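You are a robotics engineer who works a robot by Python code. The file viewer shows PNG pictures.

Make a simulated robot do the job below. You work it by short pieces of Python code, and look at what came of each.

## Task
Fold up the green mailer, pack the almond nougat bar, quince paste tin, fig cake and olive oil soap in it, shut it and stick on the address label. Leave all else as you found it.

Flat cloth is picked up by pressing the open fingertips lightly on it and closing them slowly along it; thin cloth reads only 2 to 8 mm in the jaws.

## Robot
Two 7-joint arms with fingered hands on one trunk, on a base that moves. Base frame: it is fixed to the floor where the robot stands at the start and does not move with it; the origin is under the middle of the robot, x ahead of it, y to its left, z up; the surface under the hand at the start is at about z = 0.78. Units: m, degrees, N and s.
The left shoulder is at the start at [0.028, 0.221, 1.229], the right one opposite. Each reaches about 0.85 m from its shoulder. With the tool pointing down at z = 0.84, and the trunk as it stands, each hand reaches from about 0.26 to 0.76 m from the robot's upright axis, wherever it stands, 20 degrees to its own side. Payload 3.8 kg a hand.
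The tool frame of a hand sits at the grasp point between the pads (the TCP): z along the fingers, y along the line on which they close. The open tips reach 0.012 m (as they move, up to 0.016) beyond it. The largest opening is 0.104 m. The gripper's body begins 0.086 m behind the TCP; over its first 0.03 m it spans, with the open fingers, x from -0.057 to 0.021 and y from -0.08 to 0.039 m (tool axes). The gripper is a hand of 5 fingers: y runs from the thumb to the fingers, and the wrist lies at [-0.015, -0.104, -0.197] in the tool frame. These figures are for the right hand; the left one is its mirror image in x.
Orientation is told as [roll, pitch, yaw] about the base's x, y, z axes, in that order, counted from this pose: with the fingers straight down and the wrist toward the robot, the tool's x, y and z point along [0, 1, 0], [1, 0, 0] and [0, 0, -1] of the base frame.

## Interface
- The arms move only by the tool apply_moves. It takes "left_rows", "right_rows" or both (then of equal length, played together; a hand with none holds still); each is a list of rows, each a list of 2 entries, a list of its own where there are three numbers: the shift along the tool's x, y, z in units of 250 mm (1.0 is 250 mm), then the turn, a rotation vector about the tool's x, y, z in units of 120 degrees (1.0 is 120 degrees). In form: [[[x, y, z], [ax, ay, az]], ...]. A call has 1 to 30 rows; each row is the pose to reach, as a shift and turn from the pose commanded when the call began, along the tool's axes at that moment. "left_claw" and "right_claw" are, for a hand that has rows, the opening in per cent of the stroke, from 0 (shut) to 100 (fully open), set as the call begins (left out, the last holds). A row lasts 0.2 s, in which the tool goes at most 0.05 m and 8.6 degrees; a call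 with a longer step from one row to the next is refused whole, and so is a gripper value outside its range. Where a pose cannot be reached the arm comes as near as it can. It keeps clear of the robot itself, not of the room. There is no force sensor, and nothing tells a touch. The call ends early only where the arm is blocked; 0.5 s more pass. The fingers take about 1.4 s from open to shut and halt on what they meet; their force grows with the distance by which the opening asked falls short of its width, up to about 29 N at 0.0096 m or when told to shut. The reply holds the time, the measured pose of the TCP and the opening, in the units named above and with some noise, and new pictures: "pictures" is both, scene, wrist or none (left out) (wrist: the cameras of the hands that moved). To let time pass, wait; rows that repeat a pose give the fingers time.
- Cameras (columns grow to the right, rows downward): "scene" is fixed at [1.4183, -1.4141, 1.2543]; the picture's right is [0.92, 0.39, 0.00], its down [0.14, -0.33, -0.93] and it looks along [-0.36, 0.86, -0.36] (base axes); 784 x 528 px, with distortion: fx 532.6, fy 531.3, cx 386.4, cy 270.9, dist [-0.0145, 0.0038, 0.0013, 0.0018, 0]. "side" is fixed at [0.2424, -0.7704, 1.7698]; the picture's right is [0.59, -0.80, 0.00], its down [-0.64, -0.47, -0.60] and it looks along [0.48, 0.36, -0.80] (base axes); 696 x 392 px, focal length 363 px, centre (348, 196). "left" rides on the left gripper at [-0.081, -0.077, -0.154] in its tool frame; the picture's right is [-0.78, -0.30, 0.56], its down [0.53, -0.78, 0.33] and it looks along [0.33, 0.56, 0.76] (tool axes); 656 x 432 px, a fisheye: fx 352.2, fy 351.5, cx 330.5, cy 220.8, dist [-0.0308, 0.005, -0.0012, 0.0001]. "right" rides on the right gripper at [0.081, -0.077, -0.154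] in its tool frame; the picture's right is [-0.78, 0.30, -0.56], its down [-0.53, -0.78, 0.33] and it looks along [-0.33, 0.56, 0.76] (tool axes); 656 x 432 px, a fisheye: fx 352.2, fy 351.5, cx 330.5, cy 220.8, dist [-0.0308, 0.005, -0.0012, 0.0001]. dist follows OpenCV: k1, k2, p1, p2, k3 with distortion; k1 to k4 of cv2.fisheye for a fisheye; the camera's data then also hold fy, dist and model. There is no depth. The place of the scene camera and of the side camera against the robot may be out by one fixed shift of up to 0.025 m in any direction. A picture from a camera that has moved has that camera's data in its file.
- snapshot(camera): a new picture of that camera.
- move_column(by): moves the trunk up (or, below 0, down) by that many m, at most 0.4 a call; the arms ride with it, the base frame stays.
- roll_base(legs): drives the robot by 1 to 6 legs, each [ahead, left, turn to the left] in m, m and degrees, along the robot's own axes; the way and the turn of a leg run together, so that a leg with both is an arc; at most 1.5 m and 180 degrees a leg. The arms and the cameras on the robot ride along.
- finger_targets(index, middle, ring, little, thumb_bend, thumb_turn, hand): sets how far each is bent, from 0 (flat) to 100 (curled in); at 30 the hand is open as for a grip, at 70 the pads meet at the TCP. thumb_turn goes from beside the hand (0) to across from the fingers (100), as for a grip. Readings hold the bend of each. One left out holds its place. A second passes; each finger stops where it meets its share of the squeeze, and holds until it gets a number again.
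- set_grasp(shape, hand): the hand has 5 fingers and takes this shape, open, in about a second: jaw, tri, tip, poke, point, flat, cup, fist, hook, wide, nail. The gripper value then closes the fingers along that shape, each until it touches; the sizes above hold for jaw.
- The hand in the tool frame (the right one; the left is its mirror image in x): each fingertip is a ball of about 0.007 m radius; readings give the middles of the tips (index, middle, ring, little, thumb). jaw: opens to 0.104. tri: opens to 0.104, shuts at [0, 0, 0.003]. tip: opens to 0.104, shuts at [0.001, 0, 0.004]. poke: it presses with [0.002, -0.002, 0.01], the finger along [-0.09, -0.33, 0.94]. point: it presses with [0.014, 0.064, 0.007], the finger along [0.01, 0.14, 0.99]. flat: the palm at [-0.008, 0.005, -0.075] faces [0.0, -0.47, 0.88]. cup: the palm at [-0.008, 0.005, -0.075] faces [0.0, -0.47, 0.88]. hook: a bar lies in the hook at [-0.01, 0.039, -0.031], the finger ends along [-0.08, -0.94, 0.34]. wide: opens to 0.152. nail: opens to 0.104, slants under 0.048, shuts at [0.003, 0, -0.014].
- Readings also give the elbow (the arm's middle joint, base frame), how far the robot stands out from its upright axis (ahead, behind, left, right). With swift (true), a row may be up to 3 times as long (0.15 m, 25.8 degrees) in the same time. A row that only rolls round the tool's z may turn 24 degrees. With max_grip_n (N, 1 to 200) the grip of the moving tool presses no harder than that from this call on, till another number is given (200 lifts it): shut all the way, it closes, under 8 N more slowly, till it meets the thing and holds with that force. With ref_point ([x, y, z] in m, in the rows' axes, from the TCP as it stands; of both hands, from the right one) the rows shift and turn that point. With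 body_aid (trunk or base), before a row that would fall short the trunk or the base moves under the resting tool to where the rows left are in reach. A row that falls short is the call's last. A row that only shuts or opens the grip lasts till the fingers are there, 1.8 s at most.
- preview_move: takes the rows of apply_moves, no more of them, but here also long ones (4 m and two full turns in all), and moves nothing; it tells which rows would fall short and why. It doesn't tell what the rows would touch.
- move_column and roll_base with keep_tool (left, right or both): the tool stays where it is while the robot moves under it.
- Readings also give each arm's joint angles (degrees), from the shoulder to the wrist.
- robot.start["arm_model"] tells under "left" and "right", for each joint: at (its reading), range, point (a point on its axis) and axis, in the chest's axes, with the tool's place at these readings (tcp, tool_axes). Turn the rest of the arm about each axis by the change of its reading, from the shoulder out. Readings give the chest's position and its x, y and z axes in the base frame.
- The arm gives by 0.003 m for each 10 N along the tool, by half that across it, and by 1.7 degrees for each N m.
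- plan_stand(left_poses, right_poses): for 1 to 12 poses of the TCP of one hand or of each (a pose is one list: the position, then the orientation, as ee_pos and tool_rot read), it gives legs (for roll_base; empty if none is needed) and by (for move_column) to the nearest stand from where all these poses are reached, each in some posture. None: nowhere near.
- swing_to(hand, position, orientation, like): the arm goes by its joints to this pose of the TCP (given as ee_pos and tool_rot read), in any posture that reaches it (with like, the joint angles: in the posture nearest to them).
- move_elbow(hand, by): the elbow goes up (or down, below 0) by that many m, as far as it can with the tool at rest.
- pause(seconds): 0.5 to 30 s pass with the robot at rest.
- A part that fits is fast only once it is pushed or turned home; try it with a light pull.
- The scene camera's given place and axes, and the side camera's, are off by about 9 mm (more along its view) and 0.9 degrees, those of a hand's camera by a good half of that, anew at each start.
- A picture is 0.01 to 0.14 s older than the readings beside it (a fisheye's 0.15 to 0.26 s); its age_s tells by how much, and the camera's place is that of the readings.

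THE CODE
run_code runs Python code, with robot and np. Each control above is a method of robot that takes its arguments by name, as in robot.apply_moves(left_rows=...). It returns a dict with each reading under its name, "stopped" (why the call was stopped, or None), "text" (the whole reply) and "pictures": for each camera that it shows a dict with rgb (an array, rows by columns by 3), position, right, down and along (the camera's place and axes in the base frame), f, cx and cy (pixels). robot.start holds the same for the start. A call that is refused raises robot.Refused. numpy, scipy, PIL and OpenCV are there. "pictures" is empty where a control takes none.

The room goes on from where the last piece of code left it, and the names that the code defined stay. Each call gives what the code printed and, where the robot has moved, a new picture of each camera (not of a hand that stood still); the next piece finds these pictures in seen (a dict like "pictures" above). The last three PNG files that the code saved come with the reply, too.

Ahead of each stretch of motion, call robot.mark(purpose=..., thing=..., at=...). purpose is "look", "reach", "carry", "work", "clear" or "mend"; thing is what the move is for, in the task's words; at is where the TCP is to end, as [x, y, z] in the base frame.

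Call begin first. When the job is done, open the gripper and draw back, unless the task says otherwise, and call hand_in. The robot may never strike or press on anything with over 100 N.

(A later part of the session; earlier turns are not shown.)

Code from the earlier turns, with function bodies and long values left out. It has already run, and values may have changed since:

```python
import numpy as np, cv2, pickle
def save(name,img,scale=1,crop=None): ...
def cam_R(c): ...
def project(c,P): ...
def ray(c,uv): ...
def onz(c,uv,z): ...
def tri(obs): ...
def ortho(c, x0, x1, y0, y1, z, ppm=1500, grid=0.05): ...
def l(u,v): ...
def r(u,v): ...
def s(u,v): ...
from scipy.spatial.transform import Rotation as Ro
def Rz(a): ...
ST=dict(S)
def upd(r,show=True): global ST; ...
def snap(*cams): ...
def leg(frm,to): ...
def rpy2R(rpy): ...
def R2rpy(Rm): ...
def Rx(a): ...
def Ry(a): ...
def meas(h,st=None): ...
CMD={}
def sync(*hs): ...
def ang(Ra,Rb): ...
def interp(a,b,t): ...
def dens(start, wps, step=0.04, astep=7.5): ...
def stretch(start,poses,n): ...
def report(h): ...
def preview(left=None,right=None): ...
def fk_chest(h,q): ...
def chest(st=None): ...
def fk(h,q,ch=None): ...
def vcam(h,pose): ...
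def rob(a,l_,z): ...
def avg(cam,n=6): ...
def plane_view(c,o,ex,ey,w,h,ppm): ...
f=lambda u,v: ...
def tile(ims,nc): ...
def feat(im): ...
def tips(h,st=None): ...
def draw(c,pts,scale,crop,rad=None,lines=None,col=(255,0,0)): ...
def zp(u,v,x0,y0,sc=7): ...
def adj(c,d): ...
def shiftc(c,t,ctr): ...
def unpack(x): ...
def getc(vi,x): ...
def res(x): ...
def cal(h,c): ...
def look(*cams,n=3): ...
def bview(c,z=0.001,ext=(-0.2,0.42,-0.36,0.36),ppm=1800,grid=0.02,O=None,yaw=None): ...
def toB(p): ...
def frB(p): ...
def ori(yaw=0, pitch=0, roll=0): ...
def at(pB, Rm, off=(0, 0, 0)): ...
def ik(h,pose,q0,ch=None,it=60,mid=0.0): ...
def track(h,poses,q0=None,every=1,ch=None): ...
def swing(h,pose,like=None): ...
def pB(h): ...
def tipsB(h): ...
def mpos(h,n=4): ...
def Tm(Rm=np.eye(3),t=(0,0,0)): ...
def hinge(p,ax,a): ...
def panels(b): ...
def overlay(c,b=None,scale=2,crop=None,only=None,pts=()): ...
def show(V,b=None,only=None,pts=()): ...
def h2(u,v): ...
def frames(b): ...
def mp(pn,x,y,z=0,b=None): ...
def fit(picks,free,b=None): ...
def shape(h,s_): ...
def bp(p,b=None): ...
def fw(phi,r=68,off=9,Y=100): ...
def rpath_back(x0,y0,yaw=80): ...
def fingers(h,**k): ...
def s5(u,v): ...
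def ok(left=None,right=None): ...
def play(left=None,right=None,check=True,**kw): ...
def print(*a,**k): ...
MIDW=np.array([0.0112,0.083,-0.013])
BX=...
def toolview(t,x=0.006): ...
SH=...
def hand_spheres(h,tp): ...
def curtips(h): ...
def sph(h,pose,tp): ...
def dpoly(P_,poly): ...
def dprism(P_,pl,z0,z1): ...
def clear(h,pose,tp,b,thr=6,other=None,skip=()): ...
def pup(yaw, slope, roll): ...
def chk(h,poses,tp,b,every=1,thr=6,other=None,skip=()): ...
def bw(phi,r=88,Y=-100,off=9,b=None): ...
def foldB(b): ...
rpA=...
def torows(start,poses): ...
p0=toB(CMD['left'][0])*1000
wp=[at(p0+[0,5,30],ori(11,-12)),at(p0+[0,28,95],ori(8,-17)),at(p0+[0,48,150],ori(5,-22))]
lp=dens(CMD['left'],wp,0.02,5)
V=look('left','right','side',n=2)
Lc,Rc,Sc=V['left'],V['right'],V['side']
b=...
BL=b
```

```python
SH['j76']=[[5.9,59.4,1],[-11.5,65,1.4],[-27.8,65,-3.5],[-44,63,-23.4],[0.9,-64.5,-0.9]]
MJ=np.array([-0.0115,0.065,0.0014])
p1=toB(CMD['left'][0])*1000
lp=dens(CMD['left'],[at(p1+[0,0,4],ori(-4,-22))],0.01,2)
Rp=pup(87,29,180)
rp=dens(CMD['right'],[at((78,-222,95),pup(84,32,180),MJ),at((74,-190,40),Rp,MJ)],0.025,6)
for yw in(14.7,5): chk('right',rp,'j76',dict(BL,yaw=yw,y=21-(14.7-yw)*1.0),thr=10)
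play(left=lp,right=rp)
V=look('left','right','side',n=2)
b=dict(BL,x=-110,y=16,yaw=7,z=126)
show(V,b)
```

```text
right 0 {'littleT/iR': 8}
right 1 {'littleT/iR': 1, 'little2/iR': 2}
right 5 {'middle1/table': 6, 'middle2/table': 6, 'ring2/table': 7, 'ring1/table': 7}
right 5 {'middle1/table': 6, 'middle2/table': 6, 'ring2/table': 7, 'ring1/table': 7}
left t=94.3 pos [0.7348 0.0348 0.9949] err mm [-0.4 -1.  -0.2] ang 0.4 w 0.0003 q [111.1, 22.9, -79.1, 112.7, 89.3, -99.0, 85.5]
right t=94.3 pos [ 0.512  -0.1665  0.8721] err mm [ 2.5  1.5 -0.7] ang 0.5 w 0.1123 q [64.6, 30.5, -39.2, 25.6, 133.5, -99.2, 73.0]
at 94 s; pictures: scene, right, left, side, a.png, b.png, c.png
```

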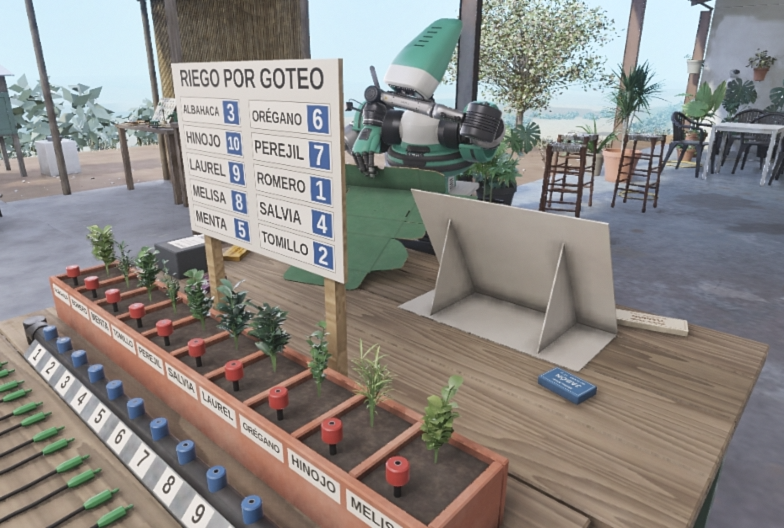

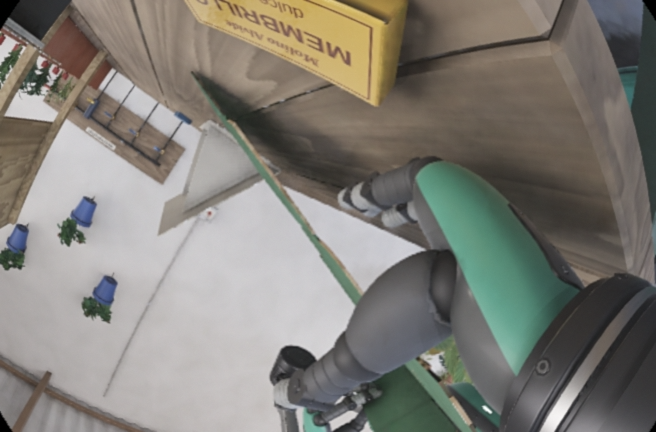

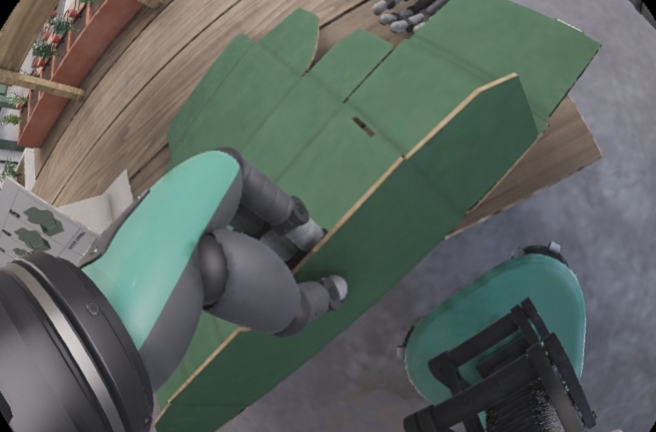

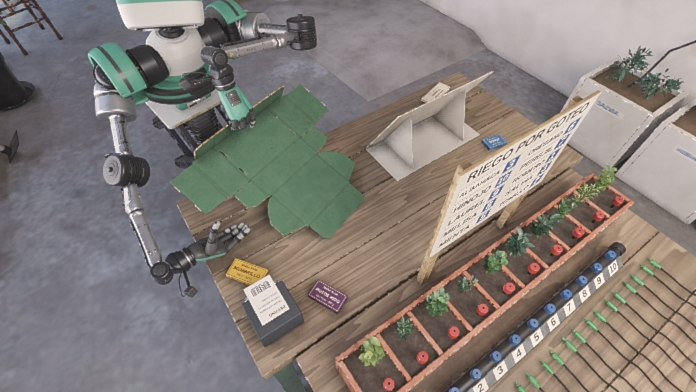

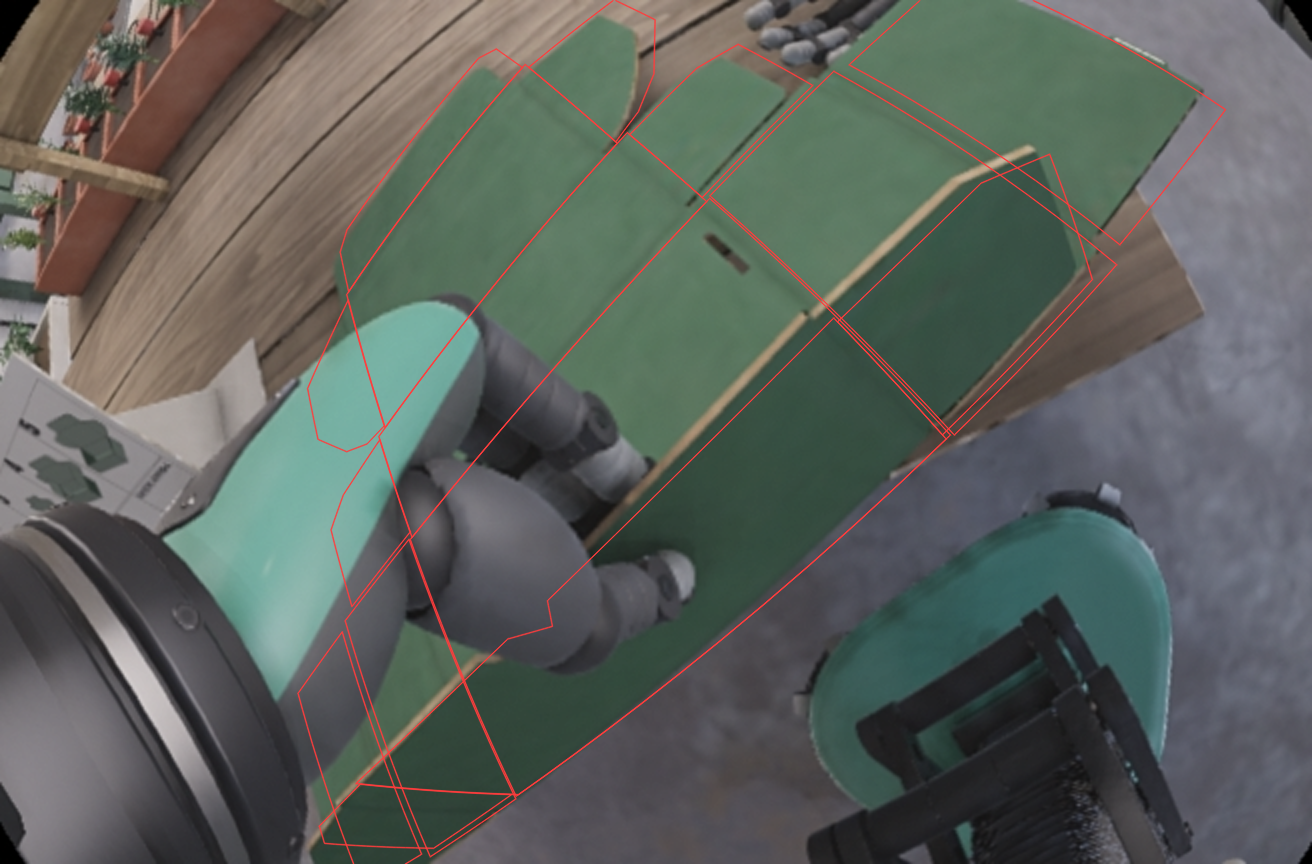

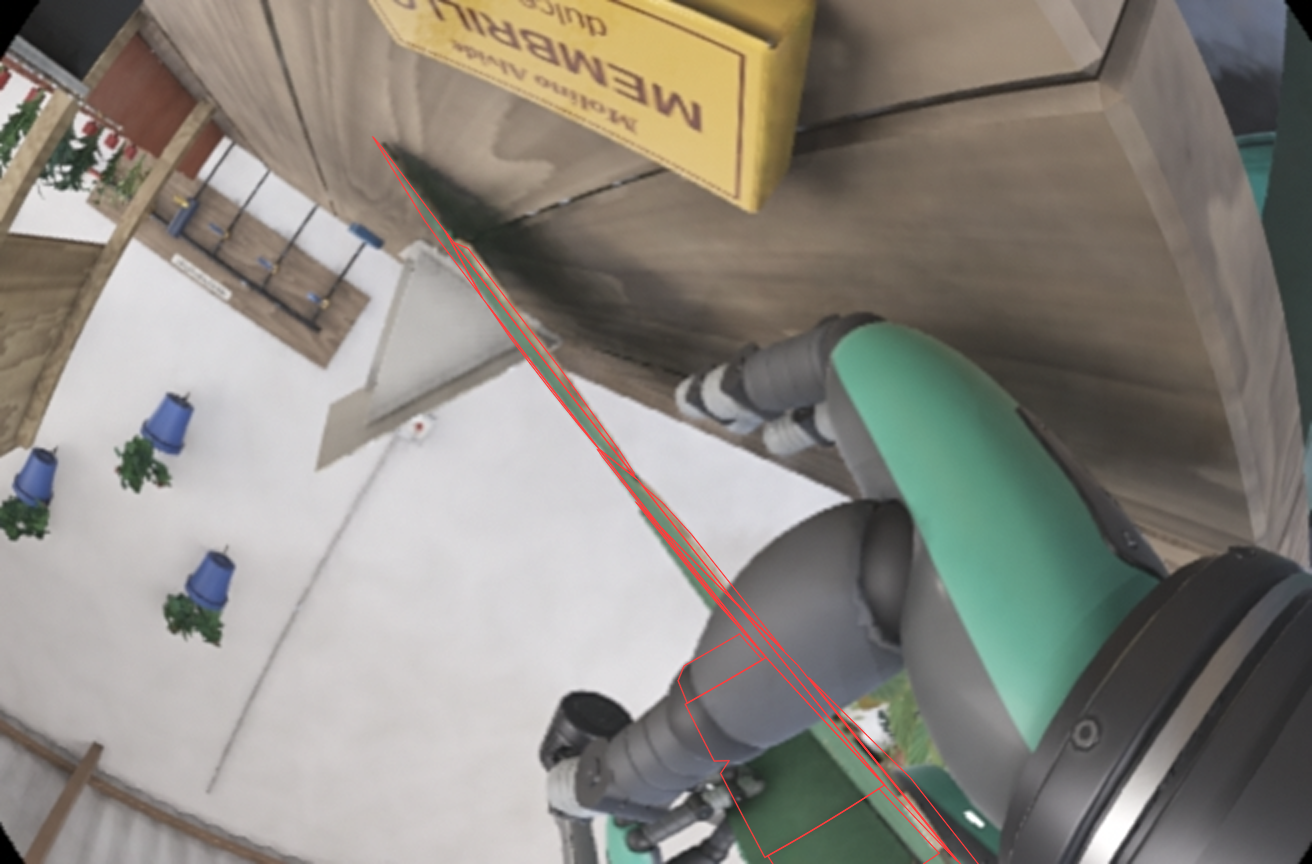

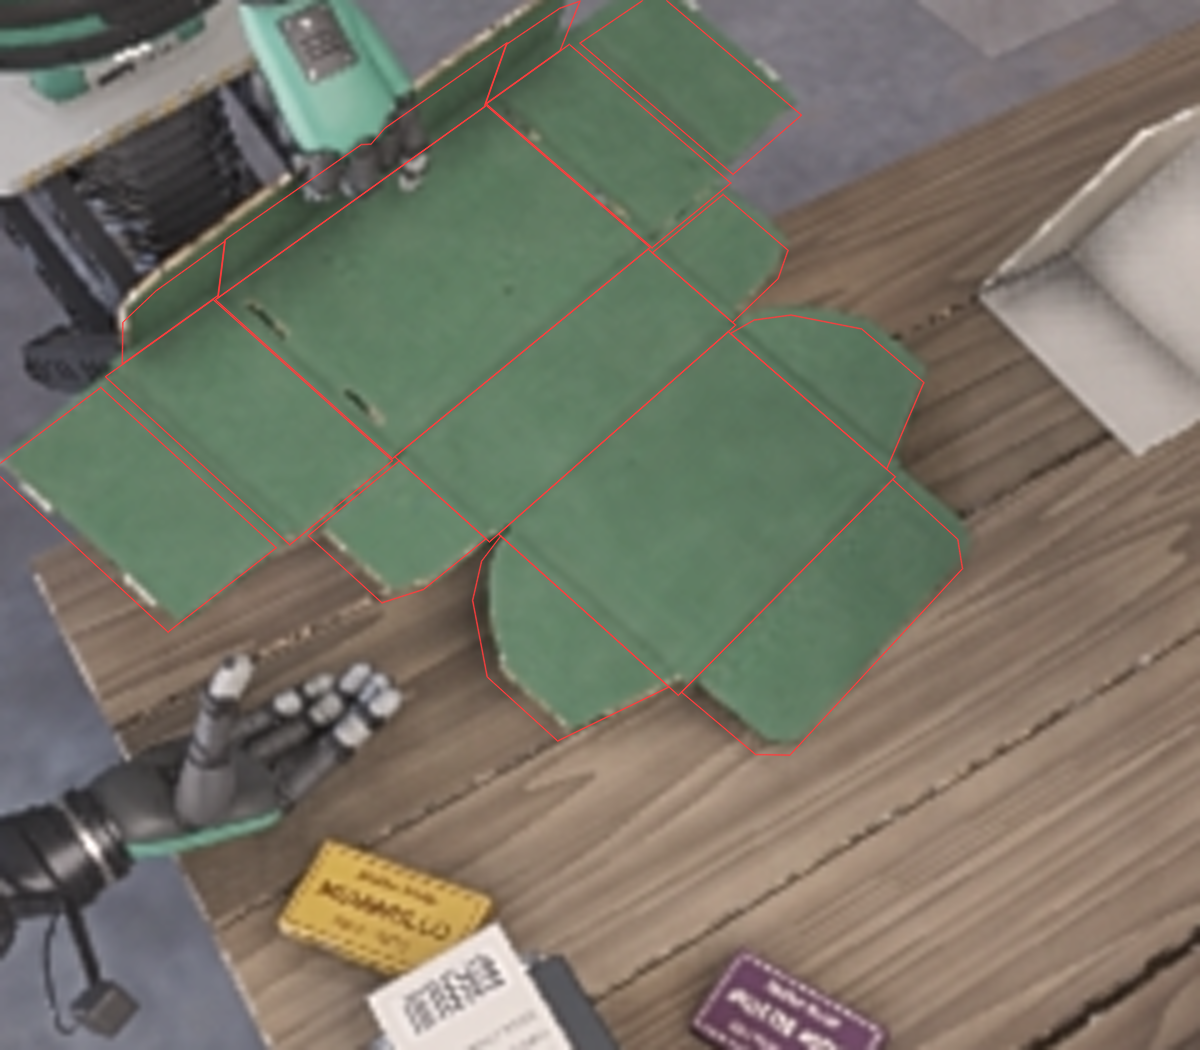

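```python
BL=dict(BL,x=-111,y=21,yaw=8.5,z=126)
bs=dict(BX,x=-89,y=22,yaw=9.5,F=100)
Rp=pup(89,31,178)
rp=dens(CMD['right'],[at((80,-120,40),Rp,MJ),at((84,-50,40),Rp,MJ)],0.025,6)
chk('right',rp,'j76',BL,thr=12)
rp2=dens(rp[-1],[at((93,-48,40),Rp,MJ)],0.01)
chk('right',rp2,'j76',dict(bs,pitch=-9,z=15),thr=12)
assert clear('right',rp2[-1],'j76',None,3)=={}
play(right=rp)
g=np.array([-149.4,-32.7,62.])
lp=dens(CMD['left'],[at(g+[2,0,70],ori(-1,-14)),at(g+[-5,0,2],ori(4,-4))],0.018,5)
robot.mark(purpose='carry',thing='green mailer',at=lp[-1][0].tolist())
play(left=lp,right=rp2)
V=look('left','right','side',n=2)
b=dict(bs,pitch=-10,z=16)
show(V,b)
```

```text
right 0 {'middle1/table': 7, 'ring2/table': 7, 'middle2/table': 7, 'ring1/table': 7, 'palm/table': 11}
right 1 {'middle1/table': 7, 'middle2/table': 7, 'ring2/table': 8, 'ring1/table': 8}
right 2 {'ring2/table': 8, 'middle1/table': 8, 'ring1/table': 8, 'middle2/table': 8}
right 3 {'ring2/table': 8, 'middle1/table': 8, 'ring1/table': 8, 'middle2/table': 8, 'indexT/dR': 11}
right 4 {'ring2/table': 8, 'middle1/table': 8, 'ring1/table': 8, 'middle2/table': 8, 'indexT/dR': 9}
right 5 {'indexT/lid': 7, 'ring2/table': 8, 'middle1/table': 8, 'ring1/table': 8, 'middle2/table': 8, 'indexT/dR': 9, 'index2/lid': 11, 'index2/dR': 11}
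right 0 {'palm/eBR': -14, 'little1/eBR': -11, 'indexT/lid': -8, 'ringT/Bk': -7, 'index2/lid': -7, 'middleT/lid': -7, 'index2/dR': -7, 'little2/eBR': -6, 'ring1/eBR': -5, 'ring2/Bk': -4, 'middle2/lid': -3, 'indexT/dR': -2, 'middle2/Bk': -1, 'littleT/Bk': -1, 'little2/Bk': -1, 'middleT/Bk': -1, 'middle2/dR': -1, 'littleT/eBR': 0, 'ringT/lid': 1, 'ring2/eBR': 1, 'middle1/eBR': 2, 'ring2/lid': 3, 'middle2/eBR': 4, 'index1/dR': 4, 'middleT/dR': 5, 'ring2/dR': 6, 'ringT/dR': 8, 'ring2/table': 8, 'middle1/table': 8, 'ring1/table': 8, 'middle2/table': 8, 'ringT/eBR': 11}
right t=96.2 pos [ 0.6503 -0.1945  0.8756] err mm [1.1 3.4 1.3] ang 0.2 w 0.1123 q [59.8, 24.9, -41.7, 44.5, 131.2, -81.8, 79.5]
left t=98.5 pos [0.7347 0.0413 0.8421] err mm [-0.3  0.5 -0.9] ang 0.1 w 0.0 q [102.1, 19.9, -100.8, 126.6, 53.9, -93.7, 112.4]
right t=98.5 pos [ 0.6504 -0.2042  0.8747] err mm [0.5 2.9 0.4] ang 0.5 w 0.115 q [63.1, 21.7, -42.1, 37.1, 130.5, -84.4, 77.4]
at 98 s; pictures: scene, right, left, side, a.png, b.png, c.png
```

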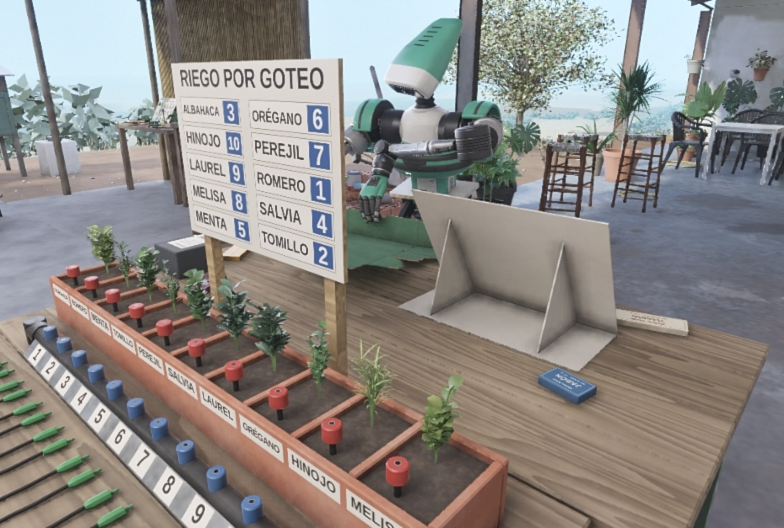

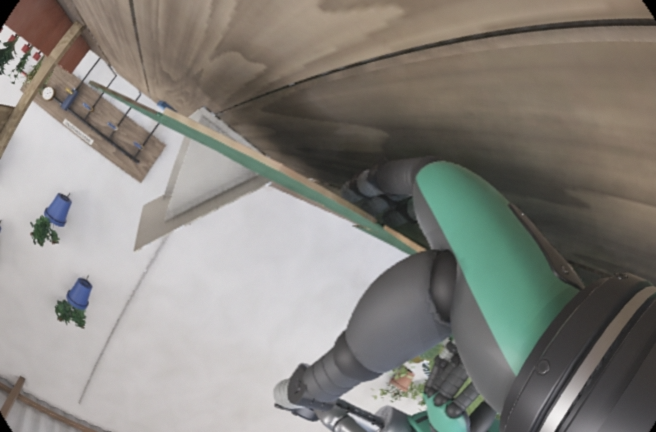

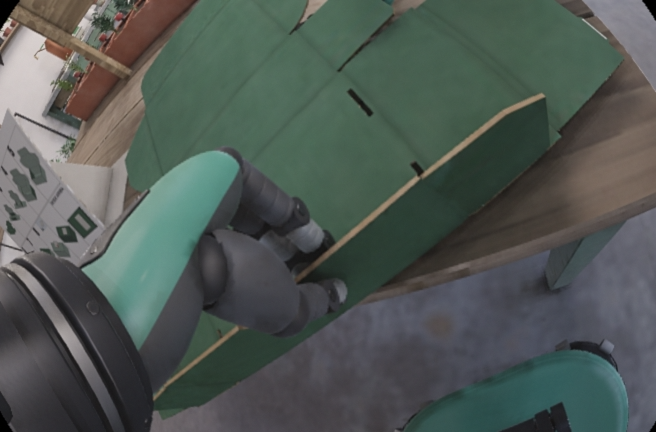

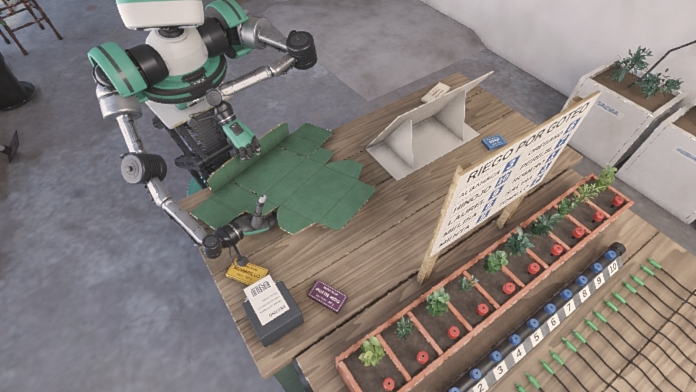

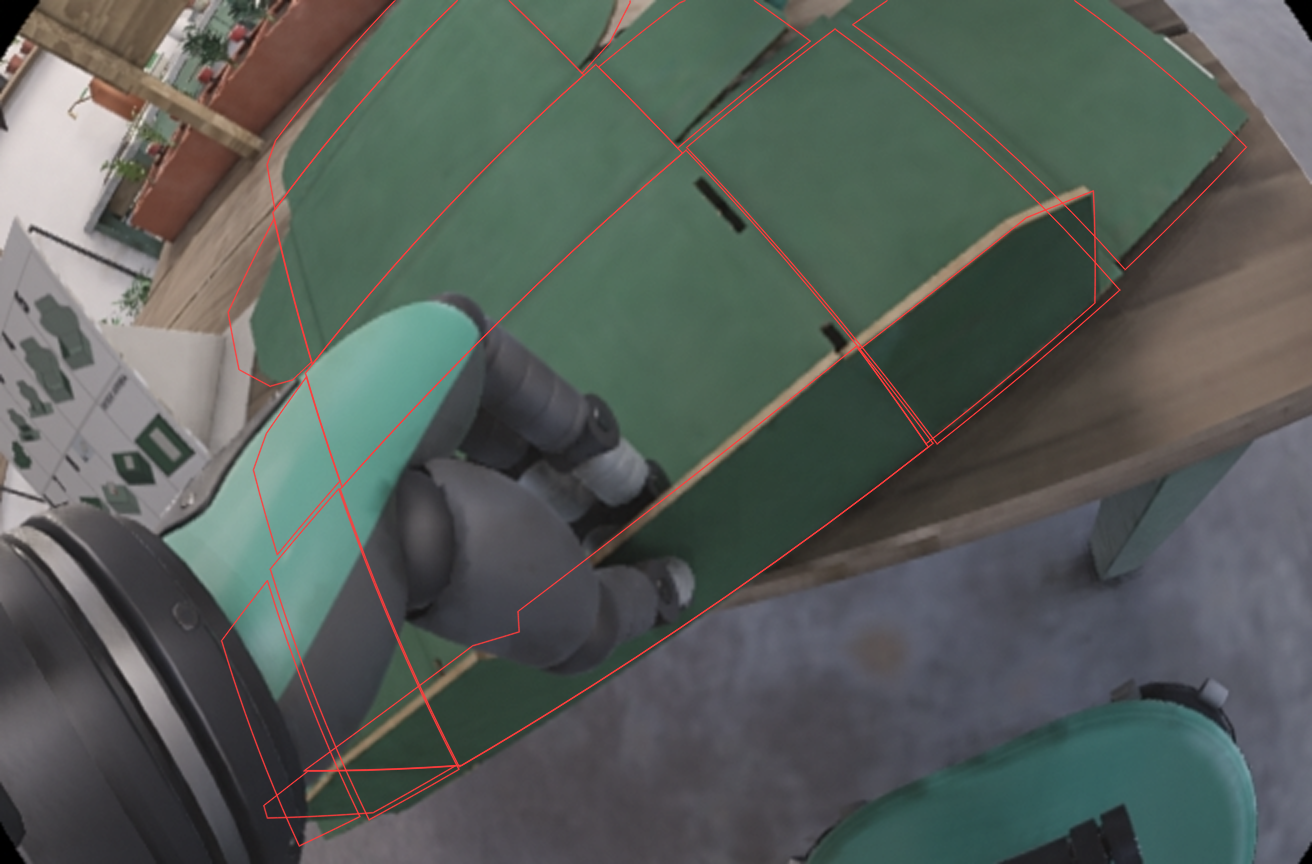

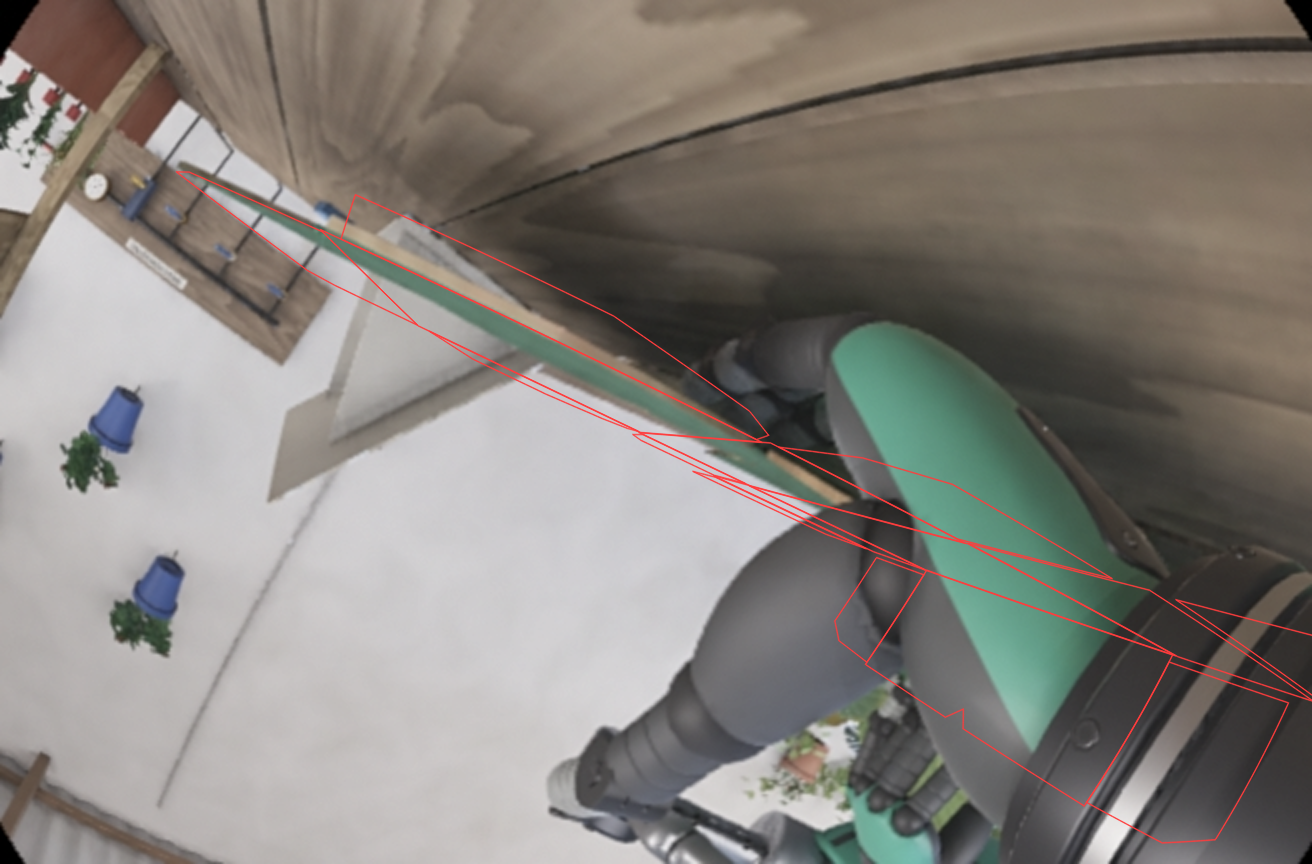

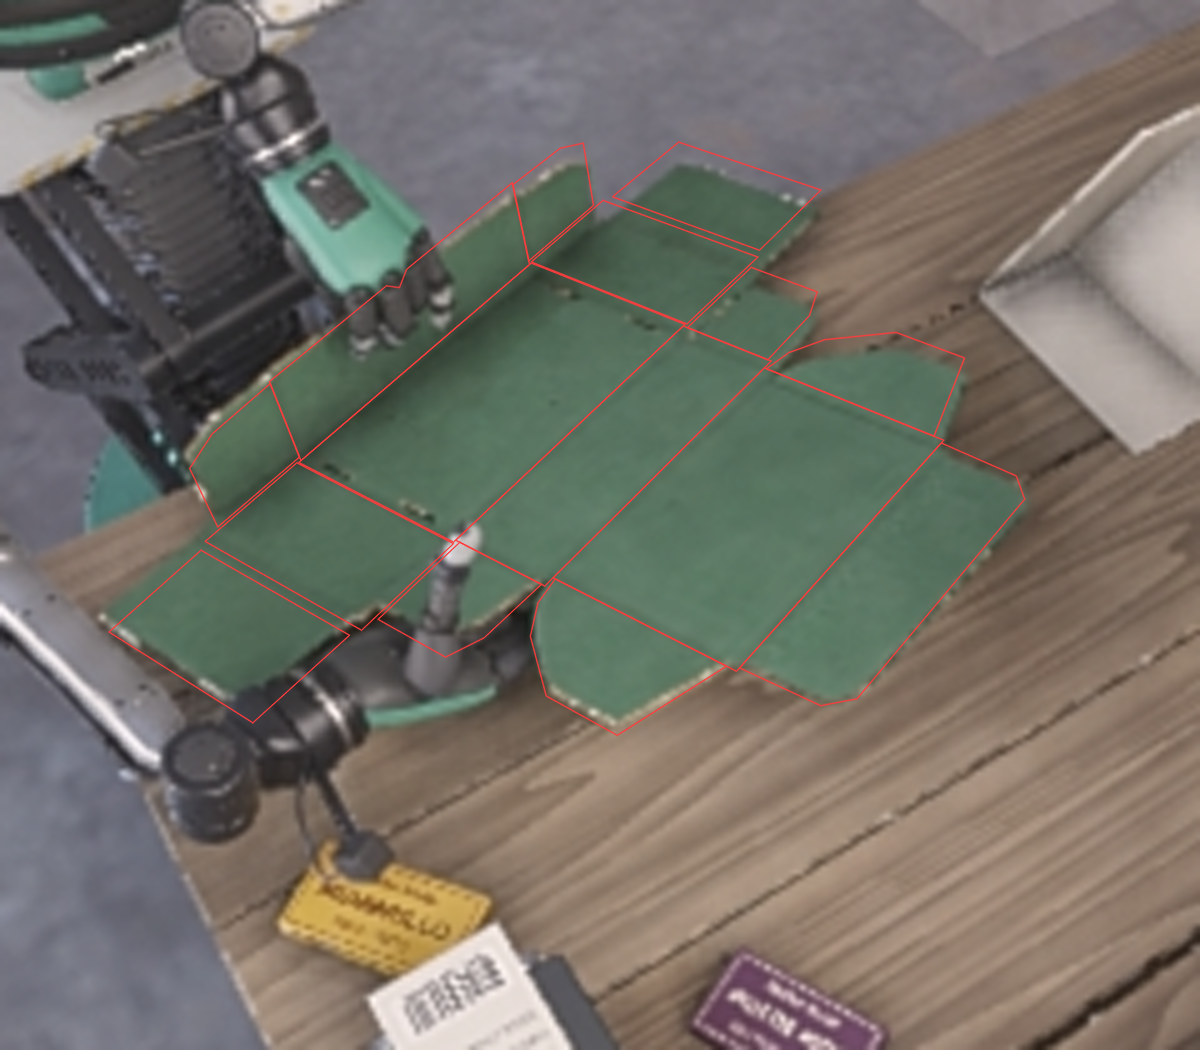

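```python
BX.update(x=-88,y=24,yaw=10,F=100,Bk=0,dR=0)
robot.mark(purpose='reach',thing='green mailer',at=at(bp((10,-35,2)),ori(8,-13),MIDW)[0].tolist())
play(left=[CMD['left']],lc=100,check=False)
V=look('left',n=1); Vs=look('side',n=1)
save('a.png',overlay(Vs['side'],dict(BX,pitch=-10,z=17,roll=-3),5,(170,90,410,300)))
save('b.png',overlay(V['left'],dict(BX,pitch=-10,z=17,roll=-3)))
print(tipsB('left'))
```

```text
left t=101.0 pos [0.7346 0.0413 0.8421] err mm [-0.4  0.5 -0.9] ang 0.3 w 0.1519 q [102.1, 19.9, -100.7, 126.5, 54.0, -93.6, 112.4]
[[ -72.   -32.5   71.1]
 [ -71.9  -16.9   70.2]
 [ -72.3    0.6   73.3]
 [ -79.6   17.3   93.4]
 [-237.4  -39.4   84.8]]
at 101 s; pictures: scene, left, side, a.png, b.png
```

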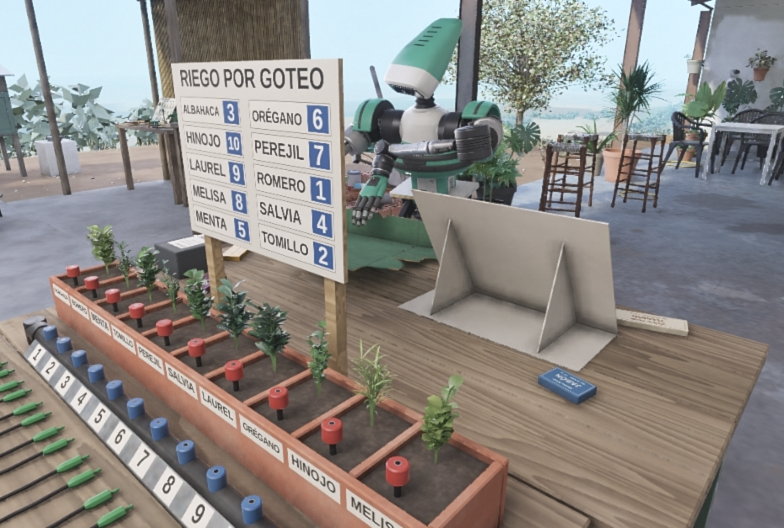

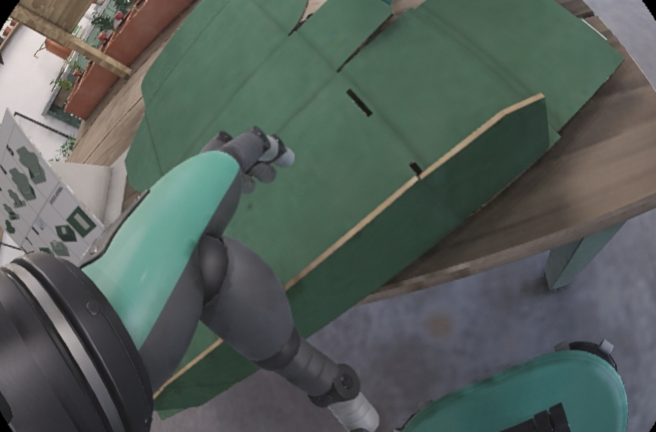

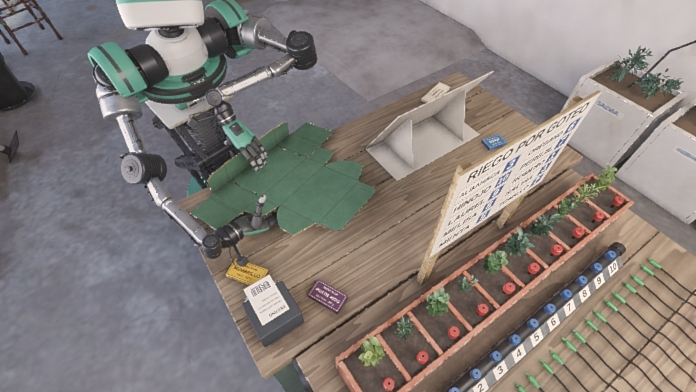

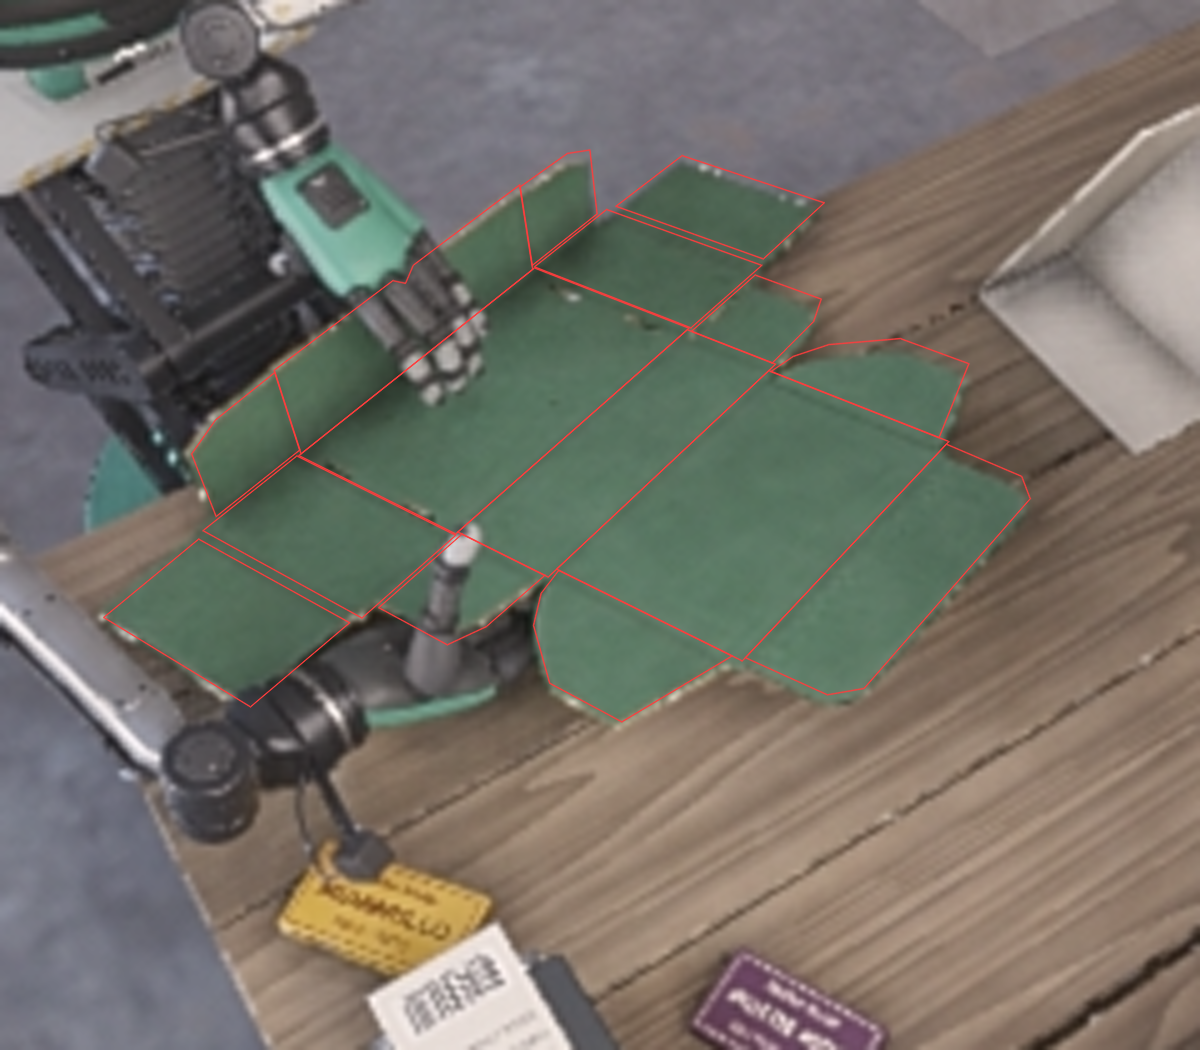

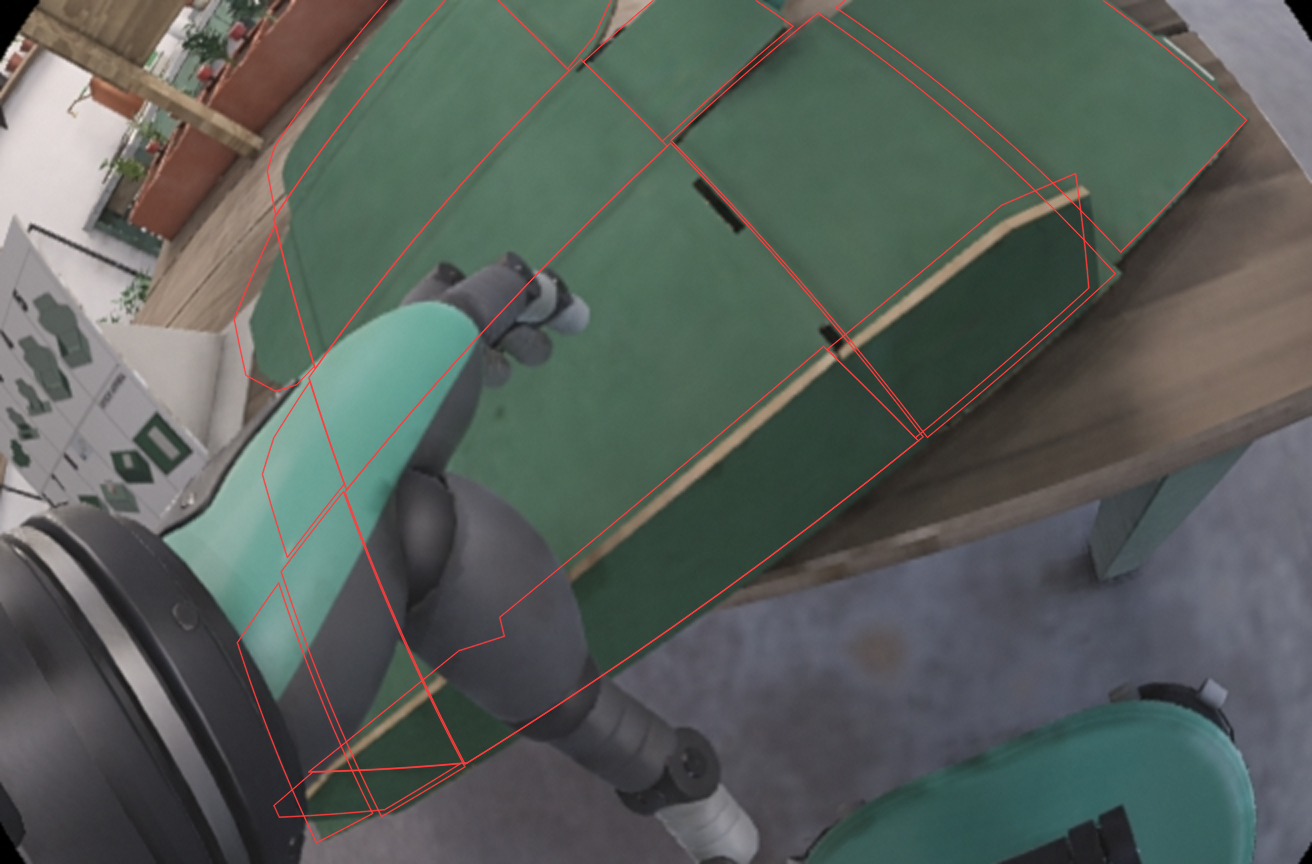

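```python
BX.update(x=-87,y=22,yaw=10)
SH['j76']=curtips('right').tolist()
Rl_=ori(8,-13)
lp=dens(CMD['left'],[at(bp((10,-38,32)),Rl_,MIDW)],0.014,3)+dens(at(bp((10,-38,32)),Rl_,MIDW),[at(bp((11,-38,12)),Rl_,MIDW)],0.006)+dens(at(bp((11,-38,12)),Rl_,MIDW),[at(bp((11,-38,3)),Rl_,MIDW)],0.0035)
hold=(at(bp((11,-38,11)),Rl_,MIDW),'wide')
def bw(phi,r=98,Y=-100,off=9.5):
    a=np.radians(phi); return bp((79+r*np.cos(a)+off*np.sin(a),Y,2+r*np.sin(a)-off*np.cos(a)))
FB=[(phi,at(bw(phi),pup(yw,sl,ro),MJ)) for phi,yw,sl,ro in((31,88,27,158),(50,86,26,140),(70,82,22,122),(90,78,16,103),(105,76,11,91),(118,76,7,82),(128,76,4,76))]
q=ST['right_joint angles']
for phi,ps in FB:
    q,e,pt=ik('right',ps,q); print(phi,np.round(q),round(e,4),clear('right',ps,'j76',dict(BX,Bk=phi),4,hold))
```

```text
31 [ 71.  14. -41.  17. 127. -96.  53.] 0.02 {'palm/eBR': -4, 'little1/eBR': -2, 'ringT/Bk': 1, 'ringT/lid': 1, 'middleT/lid': 2, 'little2/eBR': 2, 'ring2/Bk': 4}
50 [  76.   12.  -43.   13.  125. -103.   37.] 0.0037 {'ringT/Bk': 0, 'ringT/lid': 0, 'little1/eBR': 0, 'palm/eBR': 1, 'middleT/lid': 2, 'little2/eBR': 2, 'ring2/Bk': 3, 'ringT/dR': 3, 'ring2/lid': 4}
70 [ 64.  24. -40.  44. 127. -96.  33.] 0.0 {'ringT/Bk': -1, 'ringT/lid': 0, 'middleT/lid': 2, 'ringT/dR': 2, 'ring2/Bk': 3, 'ring2/lid': 3, 'little2/eBR': 3, 'little1/eBR': 3, 'ring2/dR': 4}
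90 [ 55.  32. -36.  63. 126. -91.  20.] 0.0 {'ringT/Bk': -1, 'ringT/lid': -1, 'middleT/lid': 2, 'ringT/dR': 2, 'ring2/Bk': 3, 'ring2/lid': 3, 'ring2/dR': 4}
105 [ 48.  36. -32.  73. 126. -88.   9.] 0.0 {'ringT/Bk': -1, 'ringT/lid': -1, 'ringT/dR': 1, 'middleT/lid': 2, 'ring2/Bk': 3, 'ring2/lid': 3, 'ring2/dR': 3, 'littleT/eBR': 4, 'little2/eBR': 4}
118 [ 43.  38. -30.  79. 126. -87.  -0.] 0.0 {'ringT/Bk': -2, 'ringT/lid': -2, 'ringT/dR': 1, 'ring2/Bk': 2, 'ring2/lid': 2, 'middleT/lid': 2, 'littleT/eBR': 2, 'little2/eBR': 3, 'ring2/dR': 3, 'littleT/Bk': 4, 'ring2/eBR': 4}
128 [ 39.  40. -28.  82. 126. -85.  -7.] 0.0 {'ringT/Bk': -3, 'ringT/lid': -3, 'ringT/dR': 0, 'ring2/Bk': 1, 'ring2/lid': 1, 'littleT/eBR': 1, 'little2/eBR': 1, 'littleT/Bk': 2, 'middleT/lid': 2, 'ring2/dR': 2, 'ring2/eBR': 3, 'little1/eBR': 3}
at 101 s; pictures: none, as the robot has not moved
```

```python
FB=[(phi,at(bw(phi,r),pup(yw,sl,ro),MJ)) for phi,r,yw,sl,ro in((33,89,84,26,158),(50,91,82,25,140),(70,95,81,21,121),(90,96,78,15,101),(105,96,77,10,89),(118,96,77,6,80),(128,96,77,3,74))]
q=ST['right_joint angles']
for phi,ps in FB:
    q,e,pt=ik('right',ps,q); print(phi,np.round(q),round(e,4),clear('right',ps,'j76',dict(BX,Bk=phi),1,hold))
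rp=[CMD['right']]*3+stretch(CMD['right'],[FB[0][1]],len(lp)-3)
play(left=lp,right=rp)
V=look('left','side',n=1); print(tipsB('left'))
show(V,dict(BX,Bk=33))
```

```text
33 [ 66.  17. -40.  26. 130. -92.  54.] 0.0001 {'palm/eBR': -9, 'little1/eBR': -6, 'little2/eBR': -1, 'ringT/Bk': 0}
50 [ 65.  21. -40.  35. 128. -94.  44.] 0.0002 {'little1/eBR': -5, 'palm/eBR': -4, 'ringT/Bk': 0, 'little2/eBR': 0}
70 [ 63.  25. -39.  46. 127. -95.  31.] 0.0 {'ringT/Bk': 0}
90 [ 55.  31. -36.  62. 126. -92.  17.] 0.0 {'ringT/Bk': 0, 'ringT/lid': 1}
105 [ 49.  35. -33.  71. 126. -89.   6.] 0.0 {'ringT/Bk': -1, 'ringT/lid': 0}
118 [ 44.  37. -30.  77. 126. -88.  -3.] 0.0 {'ringT/Bk': -1, 'ringT/lid': 0}
128 [ 39.  39. -28.  80. 126. -87. -10.] 0.0 {'ringT/Bk': -2, 'ringT/lid': -1}
left t=103.7 pos [0.7285 0.0373 0.7919] err mm [-2.5 -0.6  3.9] ang 2.2 w 0.152 q [97.0, 18.8, -103.5, 118.9, 54.7, -88.7, 112.5]
right t=103.7 pos [ 0.6495 -0.1829  0.8739] err mm [ 1.1  3.4 -1.3] ang 0.2 w 0.1162 q [65.6, 18.1, -41.5, 27.5, 131.1, -91.5, 55.0]
[[ -67.1  -31.9   11.4]
 [ -68.   -14.6   10.7]
 [ -69.5    1.4   14.6]
 [ -74.9   18.1   34.9]
 [-228.9  -50.5   44. ]]
at 104 s; pictures: scene, right, left, side, a.png, b.png
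```

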